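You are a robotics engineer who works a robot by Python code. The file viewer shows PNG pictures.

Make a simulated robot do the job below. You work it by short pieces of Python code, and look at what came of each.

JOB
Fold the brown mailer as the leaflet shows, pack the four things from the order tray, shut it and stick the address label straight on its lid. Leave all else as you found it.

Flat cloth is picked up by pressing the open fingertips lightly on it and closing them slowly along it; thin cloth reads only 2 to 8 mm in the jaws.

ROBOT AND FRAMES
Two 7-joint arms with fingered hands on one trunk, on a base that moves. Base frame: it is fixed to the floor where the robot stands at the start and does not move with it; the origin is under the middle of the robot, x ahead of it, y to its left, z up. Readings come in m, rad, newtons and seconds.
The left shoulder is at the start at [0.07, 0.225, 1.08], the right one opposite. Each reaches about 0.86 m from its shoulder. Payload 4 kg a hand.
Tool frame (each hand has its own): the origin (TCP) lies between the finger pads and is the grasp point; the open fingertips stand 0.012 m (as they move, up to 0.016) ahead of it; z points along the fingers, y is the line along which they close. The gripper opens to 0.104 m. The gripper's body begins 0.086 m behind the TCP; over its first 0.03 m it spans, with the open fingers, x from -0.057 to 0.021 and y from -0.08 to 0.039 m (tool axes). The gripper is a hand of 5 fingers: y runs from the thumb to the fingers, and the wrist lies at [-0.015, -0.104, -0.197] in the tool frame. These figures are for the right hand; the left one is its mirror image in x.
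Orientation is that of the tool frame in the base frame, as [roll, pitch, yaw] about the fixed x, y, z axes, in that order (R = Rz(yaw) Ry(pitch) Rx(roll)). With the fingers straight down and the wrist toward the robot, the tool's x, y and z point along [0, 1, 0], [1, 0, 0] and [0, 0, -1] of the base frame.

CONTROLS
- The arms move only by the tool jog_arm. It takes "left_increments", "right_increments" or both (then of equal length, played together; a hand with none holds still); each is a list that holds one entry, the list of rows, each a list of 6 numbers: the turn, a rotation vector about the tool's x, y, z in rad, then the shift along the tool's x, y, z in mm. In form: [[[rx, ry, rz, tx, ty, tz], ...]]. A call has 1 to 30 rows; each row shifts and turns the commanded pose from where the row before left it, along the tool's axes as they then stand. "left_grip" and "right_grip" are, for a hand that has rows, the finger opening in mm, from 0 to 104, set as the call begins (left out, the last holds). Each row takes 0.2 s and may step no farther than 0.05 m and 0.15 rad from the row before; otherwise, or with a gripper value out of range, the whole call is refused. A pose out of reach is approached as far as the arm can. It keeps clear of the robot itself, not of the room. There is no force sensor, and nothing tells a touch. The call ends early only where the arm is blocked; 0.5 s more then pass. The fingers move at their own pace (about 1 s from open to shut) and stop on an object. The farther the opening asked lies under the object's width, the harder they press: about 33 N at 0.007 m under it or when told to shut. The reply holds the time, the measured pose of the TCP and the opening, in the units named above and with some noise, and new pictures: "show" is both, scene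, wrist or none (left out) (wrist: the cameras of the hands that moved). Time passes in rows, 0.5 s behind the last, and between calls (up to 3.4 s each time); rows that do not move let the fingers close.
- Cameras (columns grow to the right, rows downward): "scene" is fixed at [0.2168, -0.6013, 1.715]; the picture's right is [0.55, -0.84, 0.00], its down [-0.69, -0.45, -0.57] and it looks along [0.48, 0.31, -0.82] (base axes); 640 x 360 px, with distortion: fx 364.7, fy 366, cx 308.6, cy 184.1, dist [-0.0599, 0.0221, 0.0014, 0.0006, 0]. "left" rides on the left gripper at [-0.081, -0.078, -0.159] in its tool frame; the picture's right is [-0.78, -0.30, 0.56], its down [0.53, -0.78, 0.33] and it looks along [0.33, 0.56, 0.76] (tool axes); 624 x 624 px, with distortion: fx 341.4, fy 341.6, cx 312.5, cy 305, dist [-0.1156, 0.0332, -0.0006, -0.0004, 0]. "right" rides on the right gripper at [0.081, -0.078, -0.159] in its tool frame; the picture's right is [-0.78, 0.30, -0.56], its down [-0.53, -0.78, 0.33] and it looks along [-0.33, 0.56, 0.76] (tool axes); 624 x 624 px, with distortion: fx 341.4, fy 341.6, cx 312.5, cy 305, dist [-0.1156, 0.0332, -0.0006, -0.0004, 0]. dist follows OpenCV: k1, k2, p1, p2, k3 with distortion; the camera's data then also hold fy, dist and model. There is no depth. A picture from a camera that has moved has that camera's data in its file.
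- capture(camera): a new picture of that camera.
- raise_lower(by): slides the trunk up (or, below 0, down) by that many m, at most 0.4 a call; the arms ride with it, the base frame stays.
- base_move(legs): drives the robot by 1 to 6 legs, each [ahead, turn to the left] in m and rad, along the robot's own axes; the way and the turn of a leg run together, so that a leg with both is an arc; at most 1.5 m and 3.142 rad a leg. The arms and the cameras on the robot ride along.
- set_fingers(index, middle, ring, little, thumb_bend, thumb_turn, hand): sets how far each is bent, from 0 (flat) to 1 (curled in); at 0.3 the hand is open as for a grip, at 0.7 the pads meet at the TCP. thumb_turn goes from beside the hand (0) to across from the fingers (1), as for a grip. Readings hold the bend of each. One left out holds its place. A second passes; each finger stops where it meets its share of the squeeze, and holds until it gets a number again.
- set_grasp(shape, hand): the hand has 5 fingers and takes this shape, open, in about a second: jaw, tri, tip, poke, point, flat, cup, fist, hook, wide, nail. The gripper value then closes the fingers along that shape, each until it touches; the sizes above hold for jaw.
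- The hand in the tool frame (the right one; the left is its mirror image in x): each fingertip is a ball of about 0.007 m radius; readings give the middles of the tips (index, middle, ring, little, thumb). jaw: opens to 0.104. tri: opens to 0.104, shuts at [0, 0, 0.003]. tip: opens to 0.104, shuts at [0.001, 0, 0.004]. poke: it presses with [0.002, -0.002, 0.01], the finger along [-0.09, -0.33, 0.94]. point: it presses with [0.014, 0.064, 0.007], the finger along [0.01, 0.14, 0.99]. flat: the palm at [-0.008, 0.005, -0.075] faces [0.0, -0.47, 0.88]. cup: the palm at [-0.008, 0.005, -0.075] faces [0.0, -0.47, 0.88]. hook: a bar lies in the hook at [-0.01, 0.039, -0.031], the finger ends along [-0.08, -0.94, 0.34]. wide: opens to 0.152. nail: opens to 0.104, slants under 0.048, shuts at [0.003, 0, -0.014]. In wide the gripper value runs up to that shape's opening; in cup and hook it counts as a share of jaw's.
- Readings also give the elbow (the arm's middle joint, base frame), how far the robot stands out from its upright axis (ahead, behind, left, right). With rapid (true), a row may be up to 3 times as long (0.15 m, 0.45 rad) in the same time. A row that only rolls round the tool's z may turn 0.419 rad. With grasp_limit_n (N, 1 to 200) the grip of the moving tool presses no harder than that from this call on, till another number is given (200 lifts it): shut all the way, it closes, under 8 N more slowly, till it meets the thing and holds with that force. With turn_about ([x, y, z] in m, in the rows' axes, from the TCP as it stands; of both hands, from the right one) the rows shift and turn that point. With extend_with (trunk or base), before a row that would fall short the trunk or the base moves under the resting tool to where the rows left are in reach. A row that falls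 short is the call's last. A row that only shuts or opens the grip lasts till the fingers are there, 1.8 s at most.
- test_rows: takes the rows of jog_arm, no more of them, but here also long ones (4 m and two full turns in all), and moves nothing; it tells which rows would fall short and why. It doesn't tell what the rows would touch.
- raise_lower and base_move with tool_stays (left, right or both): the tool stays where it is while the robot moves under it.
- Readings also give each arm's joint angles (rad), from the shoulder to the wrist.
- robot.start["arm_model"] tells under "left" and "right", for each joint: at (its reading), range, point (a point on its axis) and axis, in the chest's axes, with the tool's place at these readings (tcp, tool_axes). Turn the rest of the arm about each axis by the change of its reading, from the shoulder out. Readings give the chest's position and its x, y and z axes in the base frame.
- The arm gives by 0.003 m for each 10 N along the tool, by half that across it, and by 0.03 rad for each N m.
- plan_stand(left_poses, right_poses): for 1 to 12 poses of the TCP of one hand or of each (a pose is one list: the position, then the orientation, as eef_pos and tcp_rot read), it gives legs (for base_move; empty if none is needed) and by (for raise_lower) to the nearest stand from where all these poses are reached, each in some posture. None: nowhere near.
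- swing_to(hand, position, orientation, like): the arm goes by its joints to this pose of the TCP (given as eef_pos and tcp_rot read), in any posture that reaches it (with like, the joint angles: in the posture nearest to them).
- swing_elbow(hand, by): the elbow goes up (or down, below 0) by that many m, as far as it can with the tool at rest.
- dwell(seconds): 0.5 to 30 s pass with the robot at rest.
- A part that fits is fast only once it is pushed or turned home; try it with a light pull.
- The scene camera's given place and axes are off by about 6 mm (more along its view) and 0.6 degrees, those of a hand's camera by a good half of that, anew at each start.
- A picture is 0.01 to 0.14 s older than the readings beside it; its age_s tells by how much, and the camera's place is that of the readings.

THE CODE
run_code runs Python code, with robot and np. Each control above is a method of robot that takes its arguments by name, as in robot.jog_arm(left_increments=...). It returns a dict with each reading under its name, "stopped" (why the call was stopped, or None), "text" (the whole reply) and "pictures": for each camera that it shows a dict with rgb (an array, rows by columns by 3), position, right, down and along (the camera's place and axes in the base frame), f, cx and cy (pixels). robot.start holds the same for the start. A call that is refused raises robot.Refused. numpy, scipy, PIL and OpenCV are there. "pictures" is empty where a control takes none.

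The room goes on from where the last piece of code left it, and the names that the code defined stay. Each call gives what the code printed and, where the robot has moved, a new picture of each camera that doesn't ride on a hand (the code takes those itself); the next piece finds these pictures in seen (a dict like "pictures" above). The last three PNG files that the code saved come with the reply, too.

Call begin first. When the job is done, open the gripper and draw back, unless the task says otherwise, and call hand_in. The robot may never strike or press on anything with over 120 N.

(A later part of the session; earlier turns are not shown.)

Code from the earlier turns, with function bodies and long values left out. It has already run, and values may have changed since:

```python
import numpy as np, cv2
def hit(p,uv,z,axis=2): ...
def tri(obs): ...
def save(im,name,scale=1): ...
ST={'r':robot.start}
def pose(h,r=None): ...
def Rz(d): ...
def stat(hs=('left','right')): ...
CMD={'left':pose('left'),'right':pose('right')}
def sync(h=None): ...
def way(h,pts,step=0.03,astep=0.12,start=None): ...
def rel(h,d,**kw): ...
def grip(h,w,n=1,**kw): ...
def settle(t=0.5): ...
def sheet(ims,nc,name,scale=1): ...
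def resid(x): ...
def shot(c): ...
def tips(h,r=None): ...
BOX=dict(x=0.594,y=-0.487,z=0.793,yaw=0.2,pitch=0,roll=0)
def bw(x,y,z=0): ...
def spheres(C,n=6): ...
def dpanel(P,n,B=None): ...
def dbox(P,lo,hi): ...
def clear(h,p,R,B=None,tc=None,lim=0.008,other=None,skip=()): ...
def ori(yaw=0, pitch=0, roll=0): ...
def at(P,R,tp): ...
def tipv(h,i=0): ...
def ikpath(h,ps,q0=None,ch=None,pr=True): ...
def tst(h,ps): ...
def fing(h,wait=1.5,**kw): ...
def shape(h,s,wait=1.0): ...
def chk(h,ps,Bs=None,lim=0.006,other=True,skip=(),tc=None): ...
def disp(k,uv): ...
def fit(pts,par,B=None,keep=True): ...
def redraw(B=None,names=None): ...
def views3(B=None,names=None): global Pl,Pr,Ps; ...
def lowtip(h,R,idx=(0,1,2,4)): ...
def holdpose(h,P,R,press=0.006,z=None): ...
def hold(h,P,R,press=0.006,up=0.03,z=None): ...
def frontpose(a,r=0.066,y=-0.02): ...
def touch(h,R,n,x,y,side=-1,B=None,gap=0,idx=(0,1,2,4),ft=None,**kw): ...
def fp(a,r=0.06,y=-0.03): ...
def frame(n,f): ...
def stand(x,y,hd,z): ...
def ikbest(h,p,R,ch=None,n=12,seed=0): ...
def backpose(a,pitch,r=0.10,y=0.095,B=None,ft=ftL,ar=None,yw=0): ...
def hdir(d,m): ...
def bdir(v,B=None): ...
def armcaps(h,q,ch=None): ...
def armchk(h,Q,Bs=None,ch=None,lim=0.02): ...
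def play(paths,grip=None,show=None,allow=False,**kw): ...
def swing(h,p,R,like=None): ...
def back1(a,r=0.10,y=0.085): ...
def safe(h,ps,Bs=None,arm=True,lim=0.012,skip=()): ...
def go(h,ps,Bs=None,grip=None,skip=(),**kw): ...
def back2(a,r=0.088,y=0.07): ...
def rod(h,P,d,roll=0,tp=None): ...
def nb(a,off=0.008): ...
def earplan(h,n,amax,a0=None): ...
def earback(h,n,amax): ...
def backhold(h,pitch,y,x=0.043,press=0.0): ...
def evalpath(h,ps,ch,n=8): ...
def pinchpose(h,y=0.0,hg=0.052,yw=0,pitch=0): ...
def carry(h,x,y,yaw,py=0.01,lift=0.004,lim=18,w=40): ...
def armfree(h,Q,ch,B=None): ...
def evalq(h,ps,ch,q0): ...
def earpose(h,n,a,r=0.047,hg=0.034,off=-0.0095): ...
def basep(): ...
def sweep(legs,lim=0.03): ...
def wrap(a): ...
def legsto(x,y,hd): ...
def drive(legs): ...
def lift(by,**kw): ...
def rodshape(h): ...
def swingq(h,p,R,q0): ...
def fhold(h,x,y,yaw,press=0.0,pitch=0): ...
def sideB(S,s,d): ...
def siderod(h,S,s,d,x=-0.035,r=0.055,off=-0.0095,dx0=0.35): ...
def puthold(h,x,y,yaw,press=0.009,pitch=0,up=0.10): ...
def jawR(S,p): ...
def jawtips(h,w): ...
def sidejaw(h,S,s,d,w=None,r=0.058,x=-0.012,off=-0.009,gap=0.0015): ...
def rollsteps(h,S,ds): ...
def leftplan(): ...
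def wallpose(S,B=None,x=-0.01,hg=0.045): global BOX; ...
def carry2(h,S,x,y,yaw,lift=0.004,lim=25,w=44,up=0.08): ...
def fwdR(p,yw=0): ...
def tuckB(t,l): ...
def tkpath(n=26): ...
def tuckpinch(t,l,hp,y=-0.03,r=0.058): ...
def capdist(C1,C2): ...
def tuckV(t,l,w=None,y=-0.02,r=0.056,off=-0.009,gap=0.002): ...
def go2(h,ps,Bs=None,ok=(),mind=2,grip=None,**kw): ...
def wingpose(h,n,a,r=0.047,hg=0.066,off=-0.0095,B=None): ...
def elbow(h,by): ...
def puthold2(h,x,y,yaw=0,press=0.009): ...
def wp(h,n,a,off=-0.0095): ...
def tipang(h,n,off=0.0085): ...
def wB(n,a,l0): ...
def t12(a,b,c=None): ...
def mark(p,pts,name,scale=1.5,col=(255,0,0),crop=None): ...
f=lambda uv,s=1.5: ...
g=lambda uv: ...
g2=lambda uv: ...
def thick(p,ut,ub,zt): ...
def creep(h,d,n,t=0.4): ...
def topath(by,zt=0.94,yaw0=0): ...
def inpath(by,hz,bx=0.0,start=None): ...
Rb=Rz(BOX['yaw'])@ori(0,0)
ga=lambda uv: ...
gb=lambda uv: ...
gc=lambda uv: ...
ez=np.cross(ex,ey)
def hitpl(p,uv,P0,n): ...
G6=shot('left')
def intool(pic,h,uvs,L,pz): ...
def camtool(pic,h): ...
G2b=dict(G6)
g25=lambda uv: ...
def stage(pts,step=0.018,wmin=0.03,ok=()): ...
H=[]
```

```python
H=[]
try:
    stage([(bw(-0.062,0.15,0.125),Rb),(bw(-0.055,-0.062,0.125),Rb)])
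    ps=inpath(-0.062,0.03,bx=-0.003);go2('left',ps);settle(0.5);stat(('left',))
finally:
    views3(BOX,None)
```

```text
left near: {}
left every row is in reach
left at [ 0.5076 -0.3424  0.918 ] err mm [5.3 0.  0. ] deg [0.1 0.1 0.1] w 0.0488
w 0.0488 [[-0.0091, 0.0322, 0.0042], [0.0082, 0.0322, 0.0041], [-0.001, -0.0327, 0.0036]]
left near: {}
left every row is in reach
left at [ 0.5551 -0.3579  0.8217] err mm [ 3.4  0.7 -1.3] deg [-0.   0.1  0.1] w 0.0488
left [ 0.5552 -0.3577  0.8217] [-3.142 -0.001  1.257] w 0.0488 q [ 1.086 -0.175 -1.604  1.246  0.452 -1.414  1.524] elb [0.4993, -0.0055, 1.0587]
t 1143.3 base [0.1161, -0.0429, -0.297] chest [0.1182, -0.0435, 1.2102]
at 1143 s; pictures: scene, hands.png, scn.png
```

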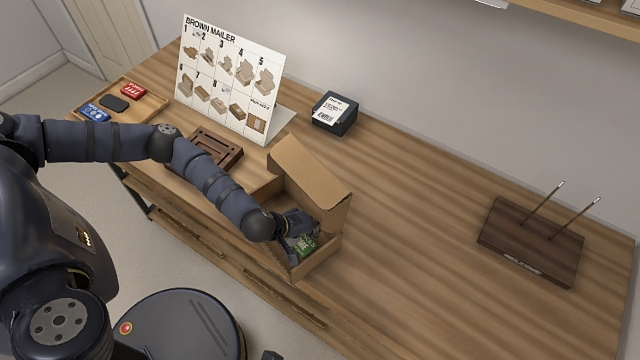

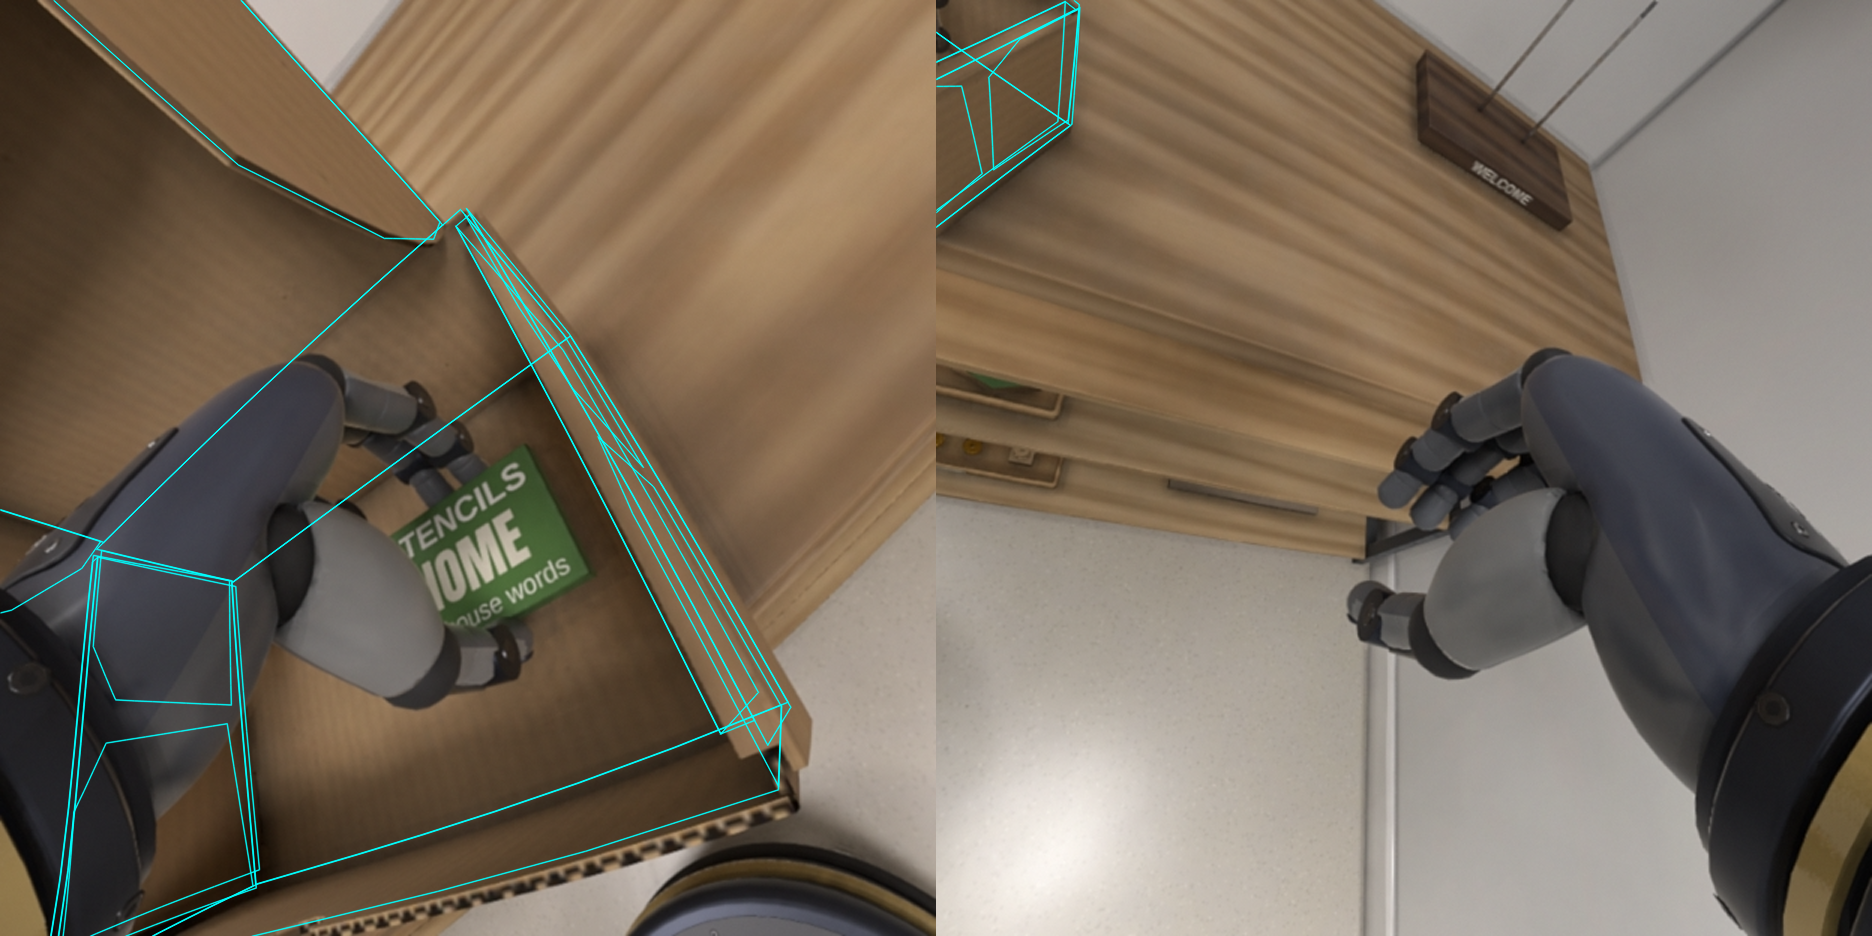

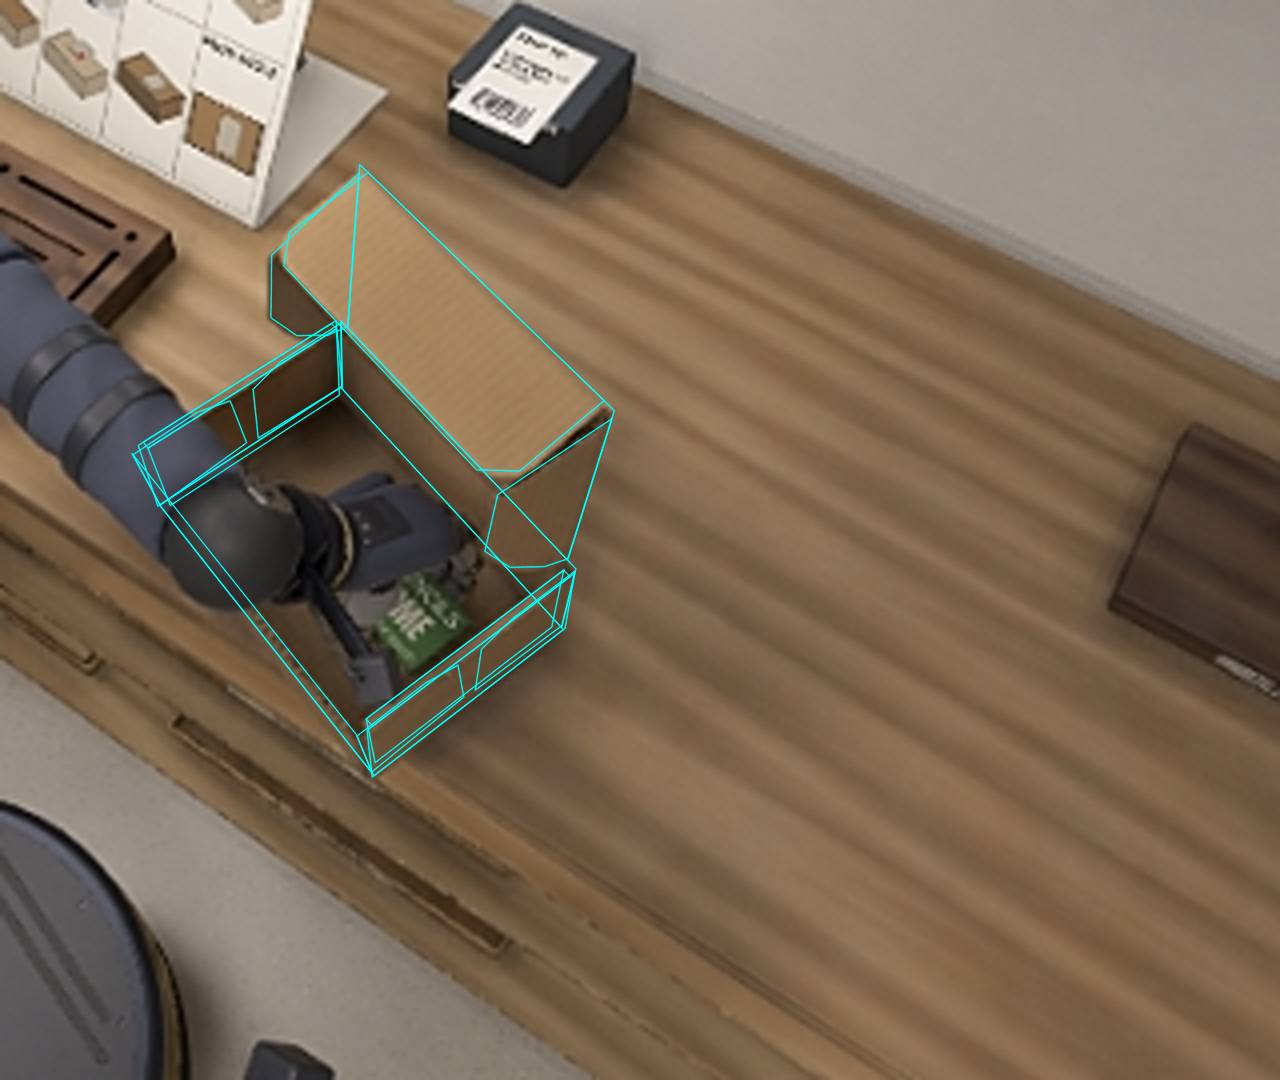

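```python
play({'left':way('left',[(bw(-0.003,-0.062,0.0135),Rb)],step=0.006)});settle(0.5)
print(np.round(tips('left')[:,2],4))
grip('left',64);settle(1.0)
def outpath(by):
    return way('left',[(bw(-0.003,by,0.045),Rb),(bw(-0.008,by,0.07),Rb),(bw(-0.04,by,0.112),Rb),(bw(-0.065,by,0.135),Rb)],step=0.015)
go2('left',outpath(-0.062),ok=('floor','table'));settle(0.5)
K1=shot('left');save(K1['rgb'],'l.png',1.5)
```

```text
left at [ 0.5571 -0.3587  0.8066] err mm [ 5.4 -0.1  0.1] deg [ 0.  -0.   0.1] w 0.0488
[0.8024 0.8025 0.8727 0.8767 0.8036]
left at [ 0.557  -0.3587  0.8066] err mm [ 5.3 -0.1  0.1] deg [ 0.  -0.   0.1] w 0.0651
left near: {}
left every row is in reach
left at [ 0.4981 -0.3398  0.9284] err mm [ 5.3 -0.5  0.4] deg [ 0.  -0.   0.1] w 0.0655
at 1151 s; pictures: scene, l.png
```

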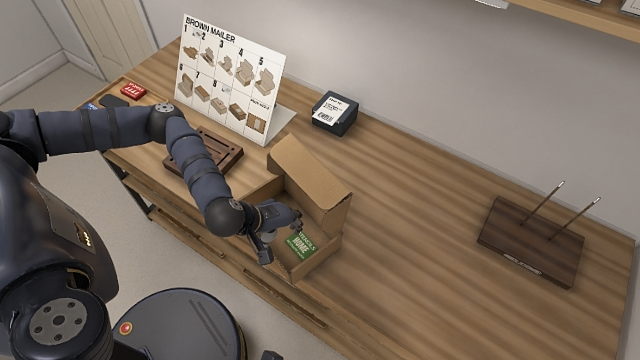

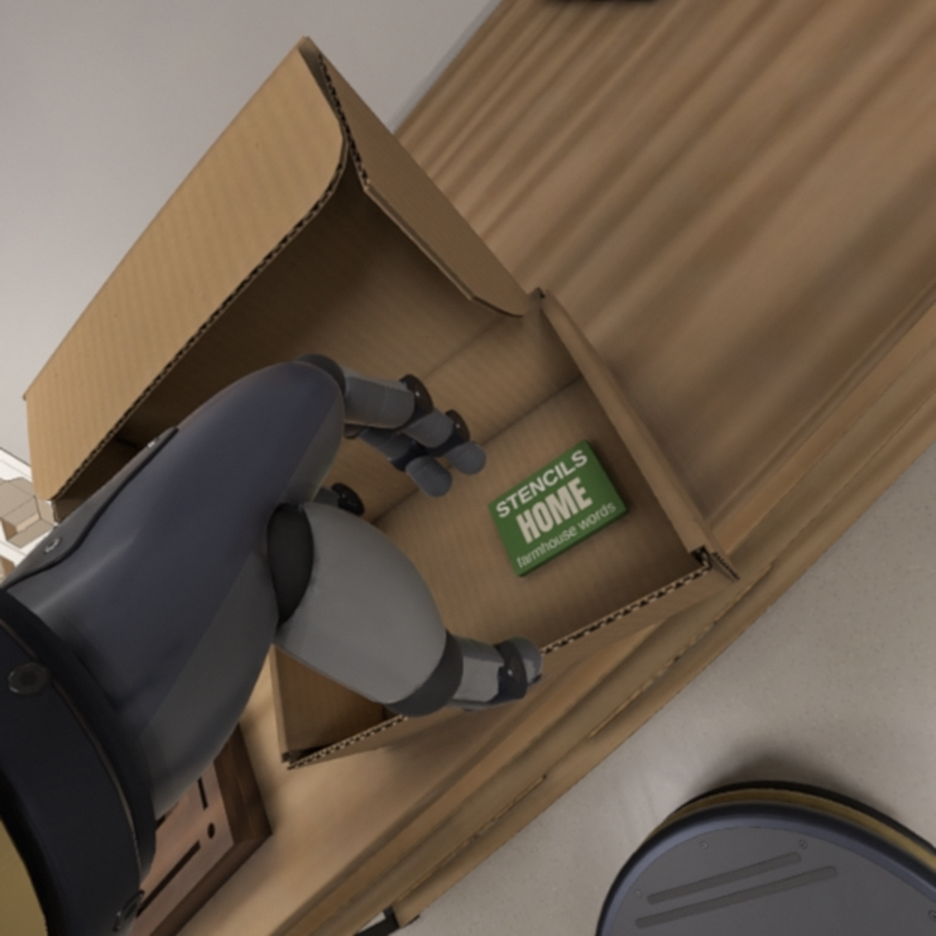

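```python
sync()
def backpath(P,R):
    return way('left',[(bw(-0.07,0.15,0.14),Rb),(np.array([0.60,-0.08,0.93]),ori(-18,0)),(np.array([0.66,0.08,0.92]),ori(-12,0)),(np.array([0.66,0.30,0.91]),ori(0,0)),(np.array(P),R)])
go2('left',backpath([0.66,0.44,0.88],ori(0,0)));settle(0.5);B1=shot('left')
go2('left',way('left',[(np.array([0.67,0.59,0.88]),ori(0,0))]));settle(0.5);B2=shot('left')
save(B1['rgb'][280:624,100:460],'l.png',3.5);save(B2['rgb'][230:624,270:624],'s.png',3.5)
```

```text
left near: {}
left every row is in reach
left at [0.6573 0.4403 0.8778] err mm [-2.7  0.3 -2.2] deg [-0.3  0.3  0.1] w 0.0655
left near: {}
left every row is in reach
at 1160 s; pictures: scene, l.png, s.png
```

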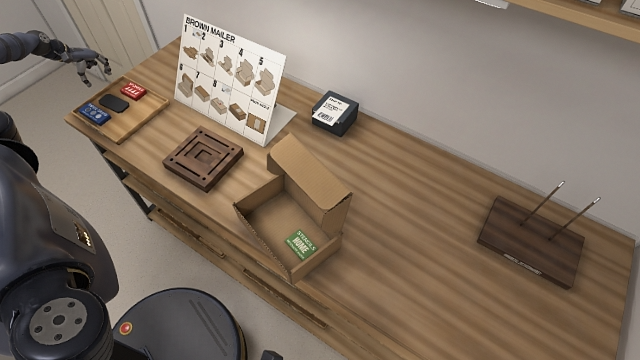

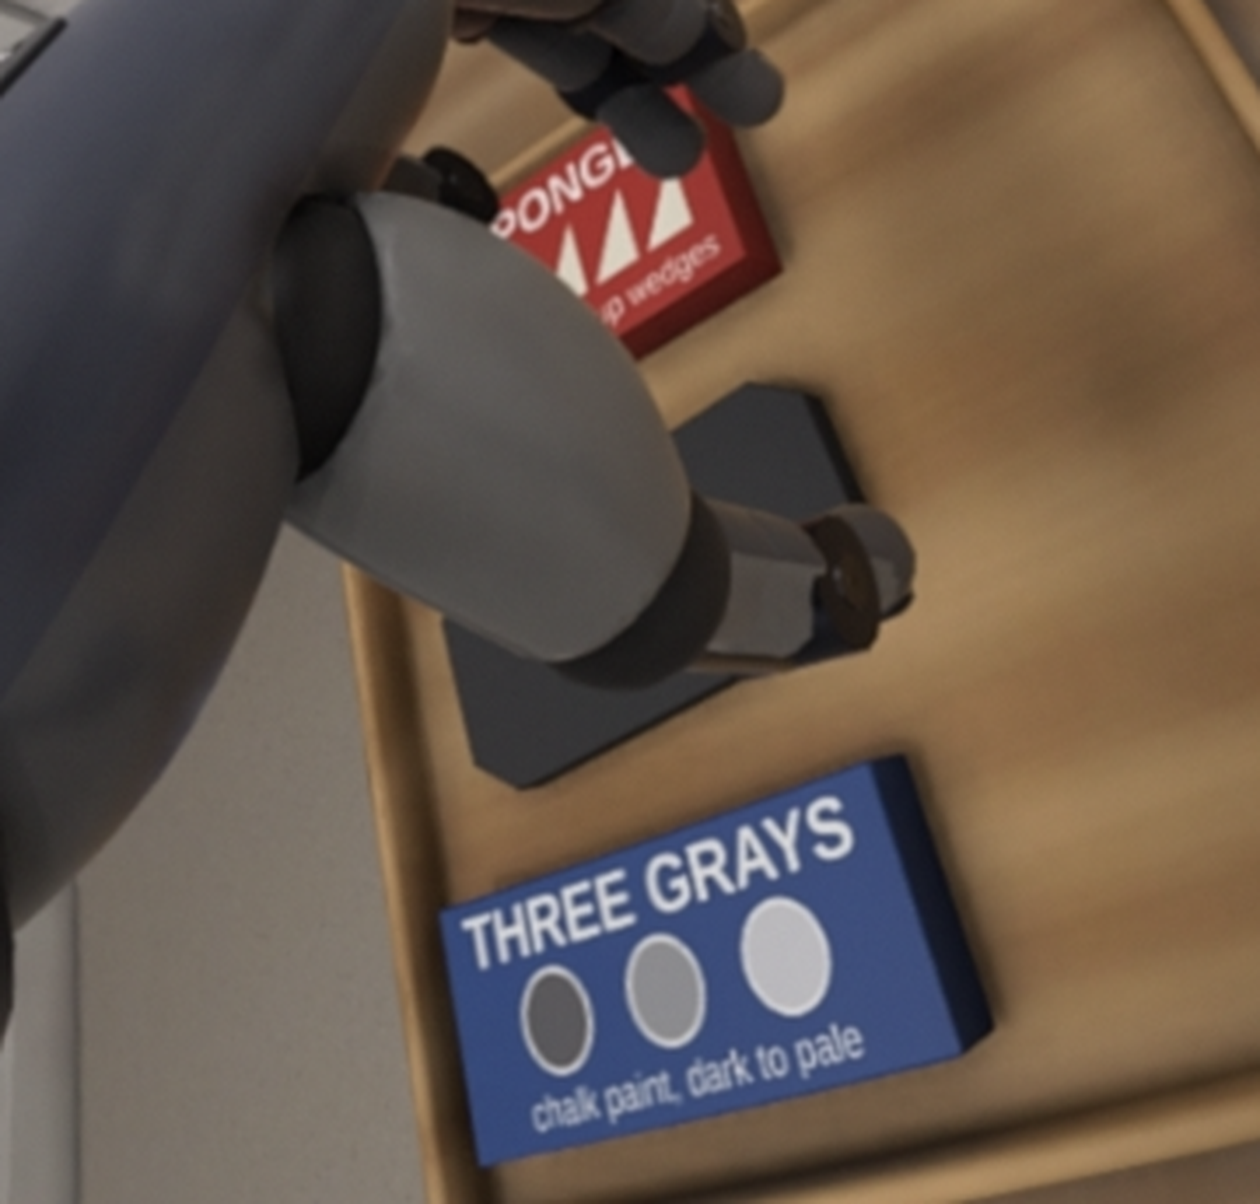

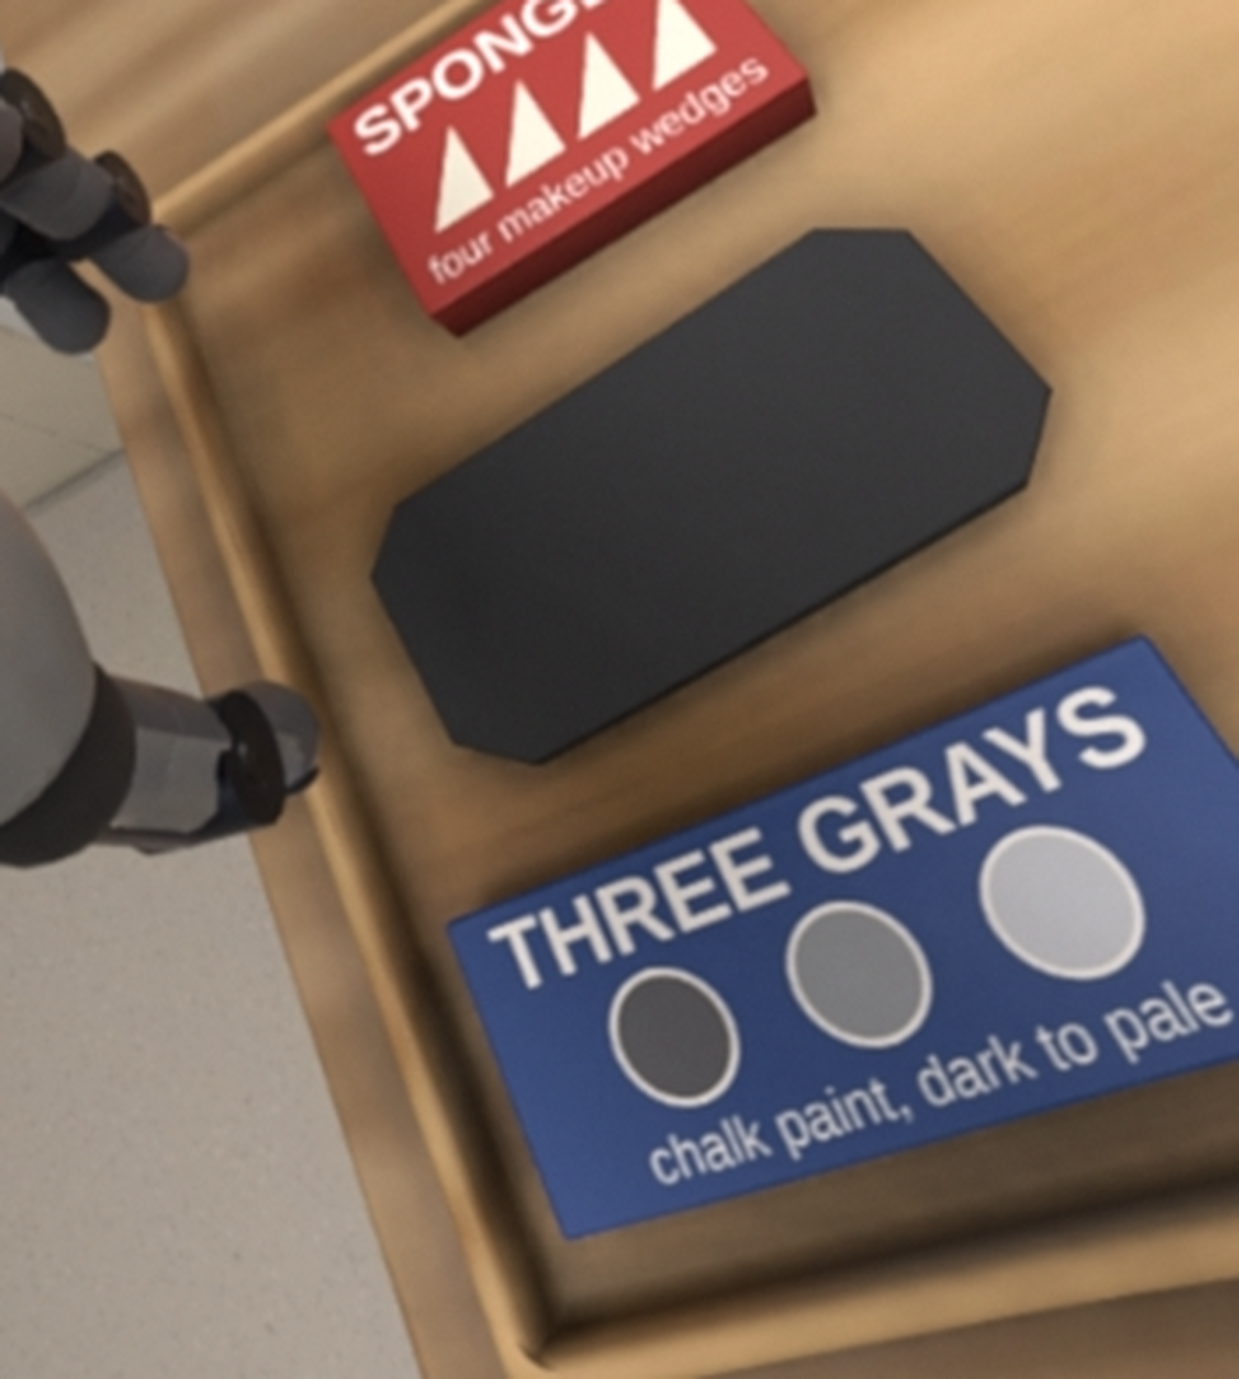

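```python
b1=lambda uv:(np.array(uv)+.5)/3.5-.5+[100,280]
b2=lambda uv:(np.array(uv)+.5)/3.5-.5+[270,230]
for n,u1,u2 in [('pl back-right',(745,382),(815,229)),('pl r-back',(803,393),(908,231)),('pl l-front',(472,764),(452,742)),('pl front-left',(520,783),(538,760)),
  ('blue BL',(440,911),(447,922)),('blue BR',(866,762),(1143,633)),('blue FL',(479,1166),(566,1240)),('red FR top',(747,252),(806,74)),('red FR bot',(783,268),(817,113))]:
    P,e=tri([(B1,b1(u1)),(B2,b2(u2))]);print(n,np.round(P,4),np.round(e,2))
print('plate',[np.round(hit(B2,b2(u),0.807),4) for u in [(815,229),(908,231),(1052,390),(1029,481),(538,760),(452,742),(371,577),(394,507)]])
print('thick plate',thick(B1,b1((803,393)),b1((821,396)),0.807))
print('thick blue',thick(B1,b1((866,762)),b1((905,755)),0.816),thick(B1,b1((960,1053)),b1((994,1028)),0.816))
print('rim front inner',[np.round(hit(B2,b2(u),0.813),4) for u in [(560,1335),(1239,1205),(540,1379),(1239,1240)]])
```

```text
pl back-right [0.6786 0.4847 0.8055] [0.18 0.23]
pl r-back [0.6698 0.4722 0.8048] [0.33 0.41]
pl l-front [0.6266 0.5885 0.8061] [0.19 0.25]
pl front-left [0.618  0.575  0.8056] [0.76 0.98]
blue BL [0.5982 0.5999 0.8132] [0.12 0.16]
blue BR [0.5964 0.4819 0.8127] [0.28 0.38]
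blue FL [0.5489 0.6009 0.8135] [0.22 0.29]
red FR top [0.7032 0.4701 0.8121] [0.25 0.31]
red FR bot [0.7025 0.4701 0.7966] [0.46 0.56]
plate [array([0.6779, 0.4849, 0.807 ]), array([0.6688, 0.4726, 0.807 ]), array([0.6337, 0.4702, 0.807 ]), array([0.6231, 0.4814, 0.807 ]), array([0.6173, 0.5746, 0.807 ]), array([0.6263, 0.5882, 0.807 ]), array([0.6612, 0.5902, 0.807 ]), array([0.6717, 0.5798, 0.807 ])]
thick plate (array([0.6693, 0.4711, 0.807 ]), np.float64(0.7993), np.float64(0.38))
thick blue (array([0.596, 0.48 , 0.816]), np.float64(0.8001), np.float64(0.85)) (array([0.5478, 0.4806, 0.816 ]), np.float64(0.8014), np.float64(0.28))
rim front inner [array([0.5374, 0.6079, 0.813 ]), array([0.5339, 0.5136, 0.813 ]), array([0.5327, 0.6137, 0.813 ]), array([0.5309, 0.516 , 0.813 ])]
at 1160 s; pictures: none, as the robot has not moved
```

```python
cp=np.mean([hit(B2,b2(u),0.8055) for u in [(815,229),(908,231),(1052,390),(1029,481),(538,760),(452,742),(371,577),(394,507)]],0);print(cp)
RP=ori(3.7,0)
def goto_meas(h,P,R,step=0.015,it=2):
    play({h:way(h,[(np.array(P),R)],step=step)});settle(0.5)
    for k in range(it):
        e=np.array(P)-np.mean([pose(h)[0]]+[(settle(0.5),pose(h)[0])[1] for _ in range(1)],0)
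        print('err',np.round(e*1000,1))
        if np.linalg.norm(e)<0.0012:break
        play({h:[(CMD[h][0]+e,R)]});settle(0.5)
grip('left',62)
goto_meas('left',[cp[0],cp[1],0.832],RP)
B3=shot('left');T=tips('left')[[0,1,4]];print(np.round(T,4))
mark(B3,[[t[0],t[1],0.8035] for t in T],'l.png',3.5,(255,255,0),(200,250,520,570))
```

```text
[0.6479 0.5304 0.8055]
err [ 0.5 -1.7  0.8]
err [1.6 0.7 0.9]
[[0.6859 0.5228 0.829 ]
 [0.6847 0.5403 0.8291]
 [0.6087 0.5274 0.8295]]
at 1166 s; pictures: scene, l.png
```

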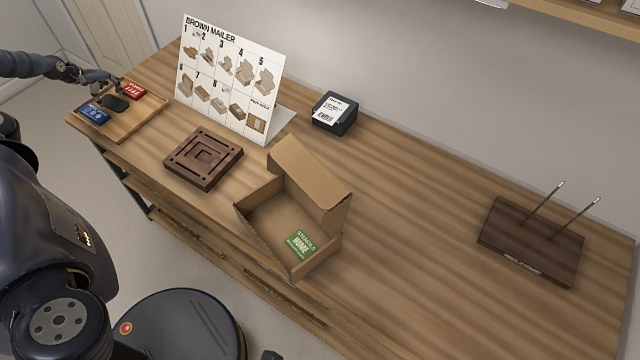

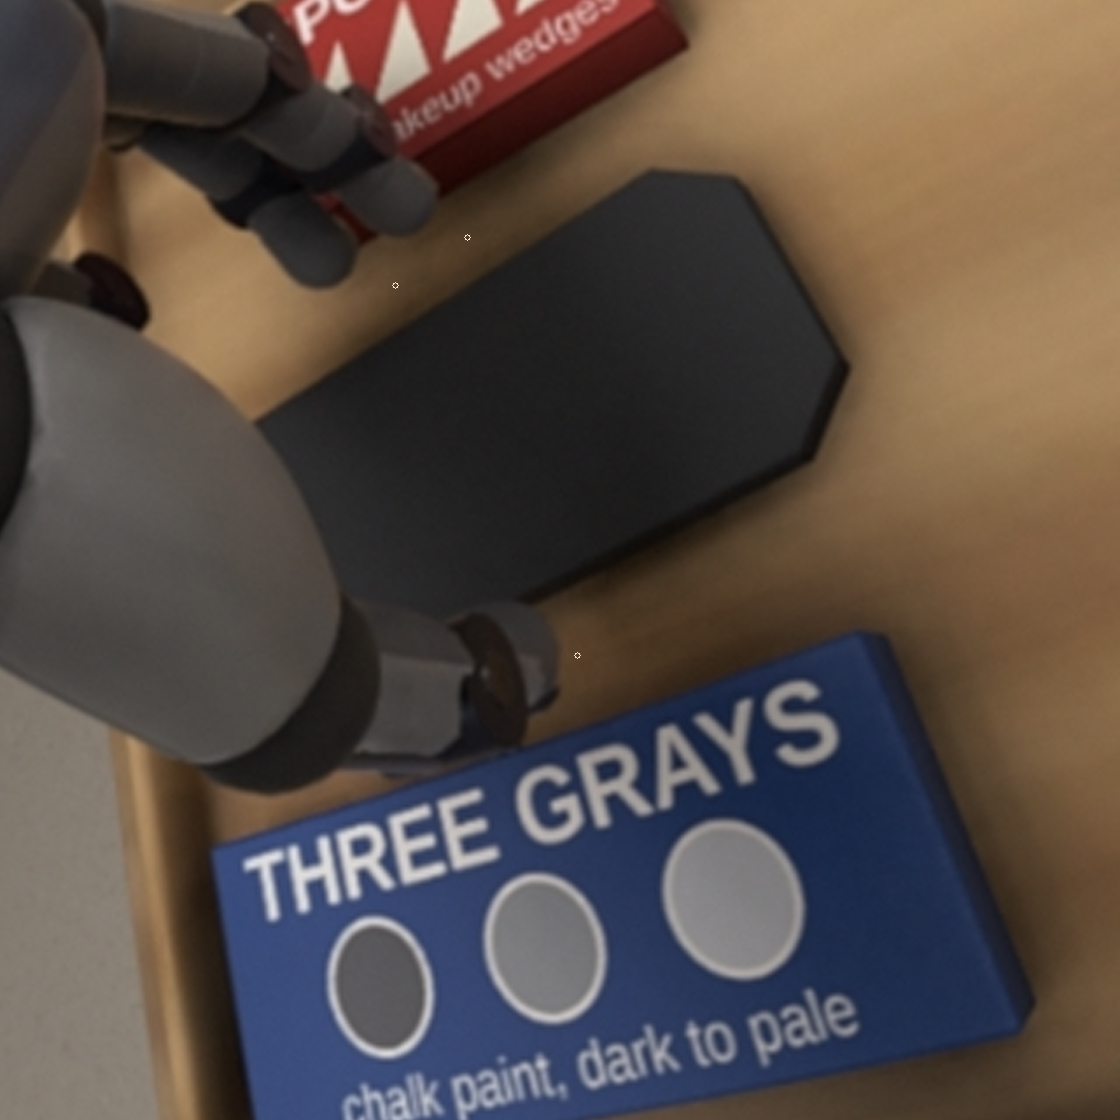

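```python
creep('left',[0.0008,0,-0.012],1);creep('left',[0,0,-0.008],1);creep('left',[0,0,-0.003],2)
print(np.round(ST['r']['left_fingertips'],4).tolist())
B4=shot('left');save(B4['rgb'][250:570,200:520],'l.png',3)
```

```text
cmd [0.6507 0.5293 0.8217] err [-1.3 -0.3 -1.9] tipz [0.8161 0.8162 0.8751 0.8809 0.8166]
   cmd [0.6507 0.5293 0.8137] err [-2.6 -0.9 -1.2] tipz [0.8088 0.8098 0.8678 0.8736 0.8093]
   cmd [0.6507 0.5293 0.8107] err [-1.5  0.5 -0.7] tipz [0.8063 0.8063 0.8653 0.8711 0.8068]
   cmd [0.6507 0.5293 0.8077] err [-2.3  0.5  0.5] tipz [0.8047 0.8047 0.8635 0.8693 0.8049]
[[-0.0095, 0.0378, 0.0037], [0.0096, 0.0376, 0.0036], [0.0253, -0.0072, -0.0554], [0.0359, -0.0079, -0.0612], [0.0, -0.039, 0.0032]]
at 1171 s; pictures: scene, l.png
```

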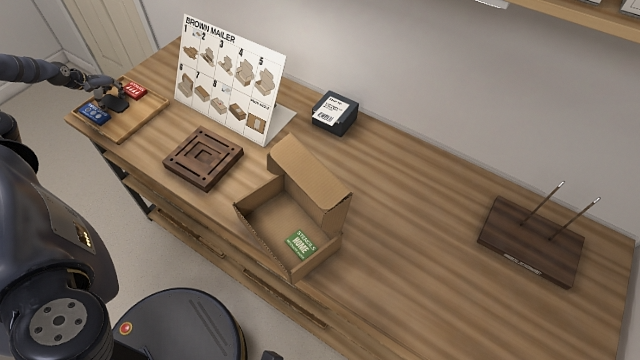

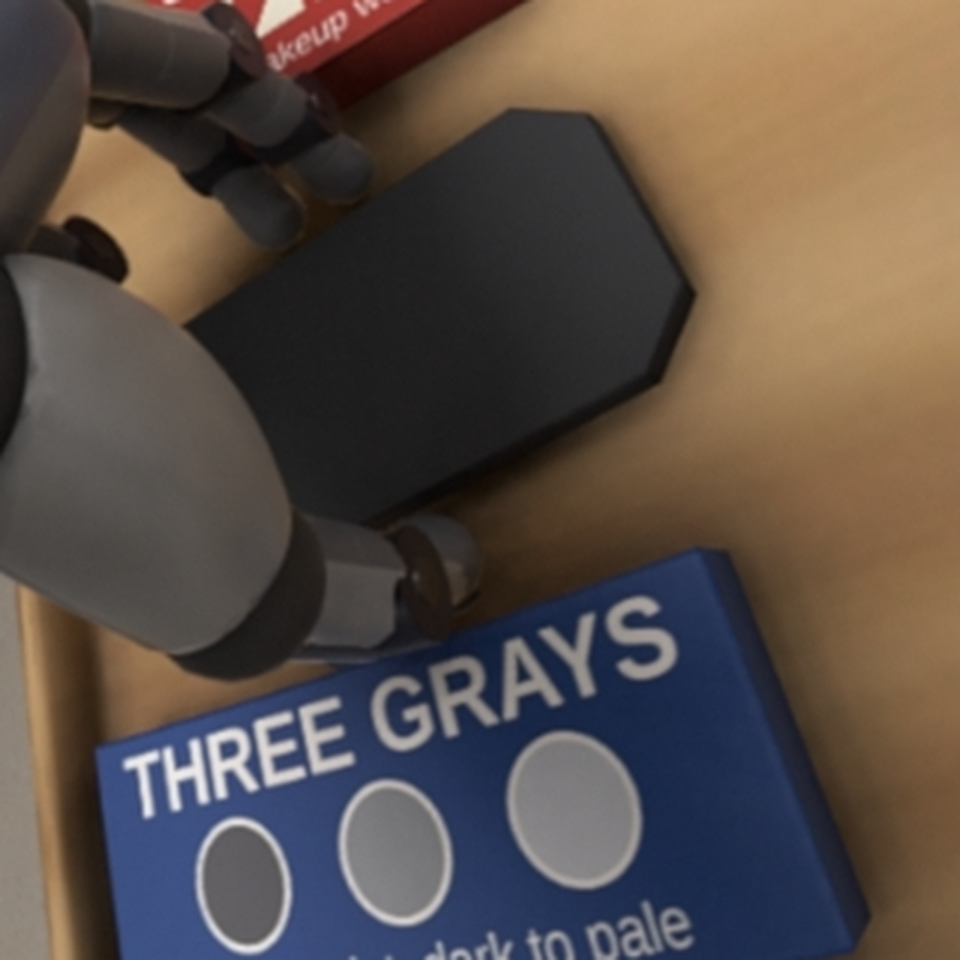

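```python
creep('left',[0,0,-0.0015],2)
grip('left',0,grasp_limit_n=8);settle(1.5)
print('w',ST['r']['left_gripper_width'],np.round(ST['r']['left_fingertips'],4)[[0,1,4]].tolist(),np.round(tips('left')[:,2],4))
H=[shot('left')]
rel('left',[0,0,0.004],step=0.002);rel('left',[0,0,0.008],step=0.004);settle(0.5);H.append(shot('left'))
print('w',ST['r']['left_gripper_width'],np.round(ST['r']['left_fingertips'],4)[[0,1,4]].tolist())
settle(5);H.append(shot('left'))
print('w',ST['r']['left_gripper_width'],np.round(ST['r']['left_fingertips'],4)[[0,1,4]].tolist())
sheet([h['rgb'][260:480,240:450] for h in H],3,'l.png',3)
```

```text
cmd [0.6507 0.5293 0.8062] err [-1.9  0.6  1.5] tipz [0.8048 0.8053 0.863  0.8688 0.8044]
left at [0.6485 0.5299 0.8078] err mm [-2.2  0.6  3.1] deg [ 0.  -0.3  0.2] w 0.0627
   cmd [0.6507 0.5293 0.8047] err [-2.1  0.6  3.1] tipz [0.8037 0.8029 0.8631 0.8689 0.8044]
left at [0.6488 0.5299 0.8078] err mm [-1.9  0.6  3.1] deg [-0.1 -0.1  0.1] w 0.0543
w 0.0509 [[-0.009, 0.0297, 0.0038], [0.009, 0.0307, 0.0025], [0.0, -0.036, 0.0037]] [0.8046 0.8058 0.871  0.8771 0.8045]
w 0.0505 [[-0.0092, 0.0299, 0.0039], [0.0082, 0.0314, 0.0032], [0.0005, -0.0358, 0.0028]]
w 0.0498 [[-0.0092, 0.0299, 0.0039], [0.0093, 0.0301, 0.0037], [0.0002, -0.036, 0.0027]]
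at 1183 s; pictures: scene, l.png
```

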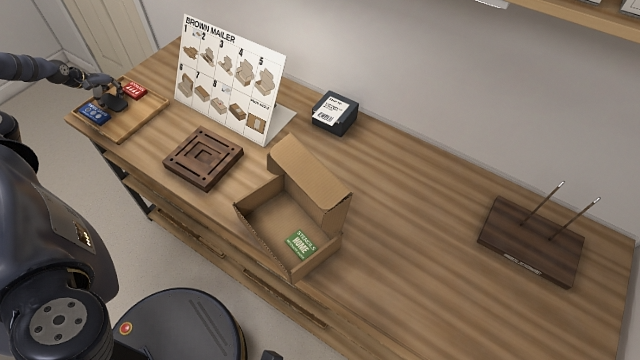

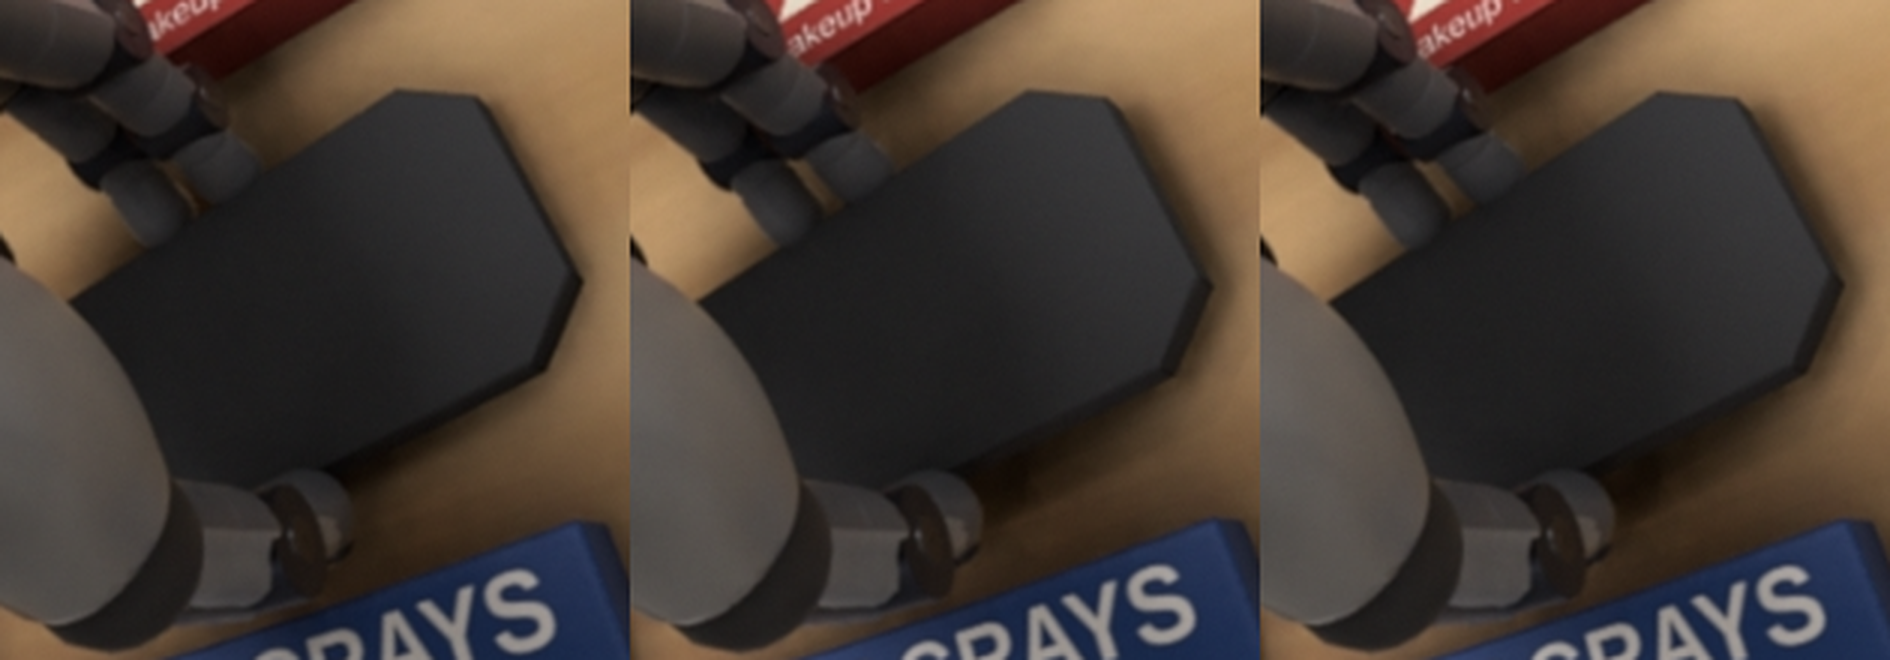

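```python
def tiltR(t,yaw=0):
    t=np.radians(t);x=np.array([0,np.cos(t),-np.sin(t)]);y=np.array([1.,0,0])
    return Rz(yaw)@np.c_[x,y,np.cross(x,y)]
off=CMD['left'][0]-pose('left')[0];print(off)
RT=tiltR(10.3,1)
ps=way('left',[(np.array([0.648,0.50,0.824])+off,tiltR(6,3)),(np.array([0.648,0.46,0.826])+off,RT),(np.array([0.648,0.408,0.826])+off,RT)],step=0.008,astep=0.03)
play({'left':ps});settle(0.5);print('w',ST['r']['left_gripper_width'])
H=[shot('left')]
creep('left',[0,0,-0.003],2)
H.append(shot('left'))
sheet([h['rgb'][230:520,220:500] for h in H],2,'l.png',3)
```

```text
[0.0022 0.0005 0.0018]
w 0.0496
   cmd [0.6502 0.4085 0.8248] err [-1.   1.7 -1. ] tipz [0.8215 0.8184 0.8831 0.8856 0.8207]
   cmd [0.6502 0.4085 0.8218] err [-1.5  1.2 -0.3] tipz [0.8192 0.8164 0.8808 0.8832 0.8189]
at 1189 s; pictures: scene, l.png
```

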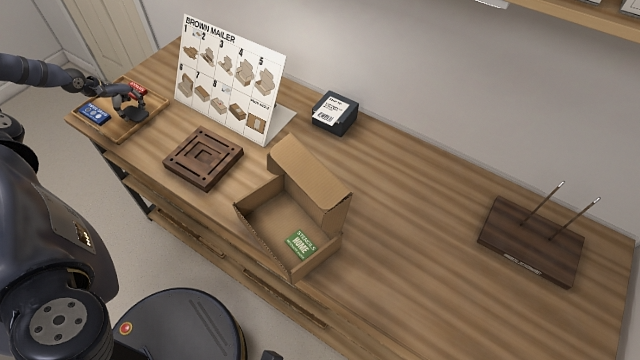

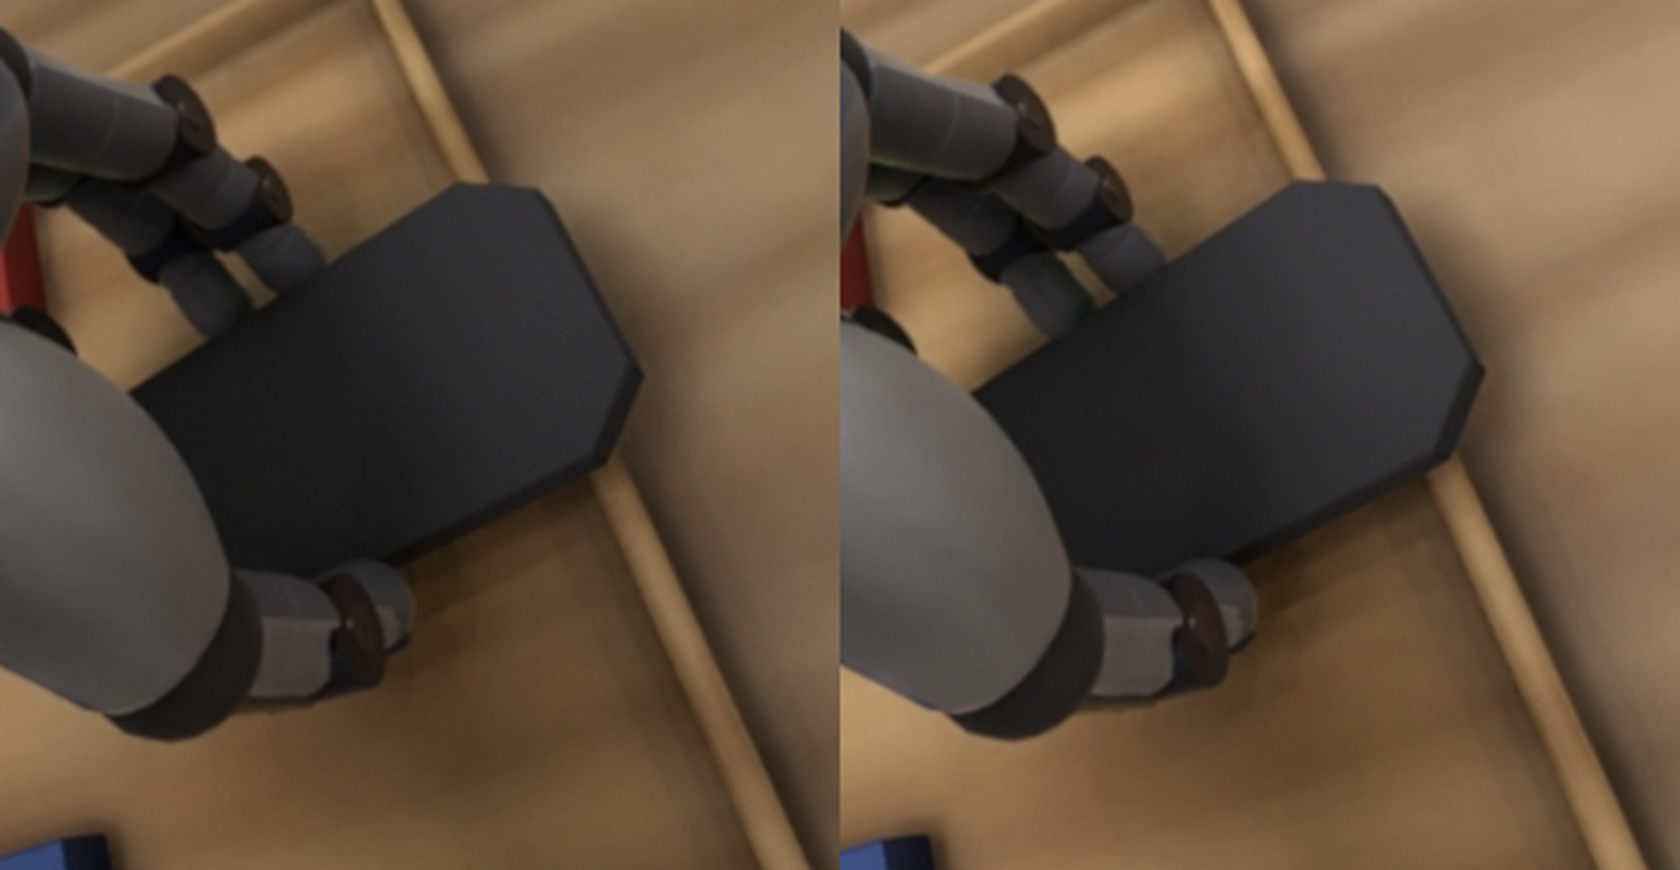

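```python
creep('left',[0,0,-0.002],1)
H=[shot('left')]
grip('left',64);settle(1.0);H.append(shot('left'))
z=RT[:,2]
creep('left',z*0.0025,2);H.append(shot('left'))
sheet([h['rgb'][260:480,240:450] for h in H],3,'l.png',3)
```

```text
cmd [0.6502 0.4085 0.8198] err [-1.6  1.4 -1.4] tipz [0.8161 0.8134 0.8777 0.8802 0.8157]
   cmd [0.6502 0.408  0.8173] err [-2.3  0.5 -1.4] tipz [0.8137 0.811  0.8658 0.87   0.8129]
   cmd [0.6502 0.4076 0.8149] err [-1.6 -0.2  0. ] tipz [0.8127 0.81   0.8648 0.869  0.8119]
at 1195 s; pictures: scene, l.png
```

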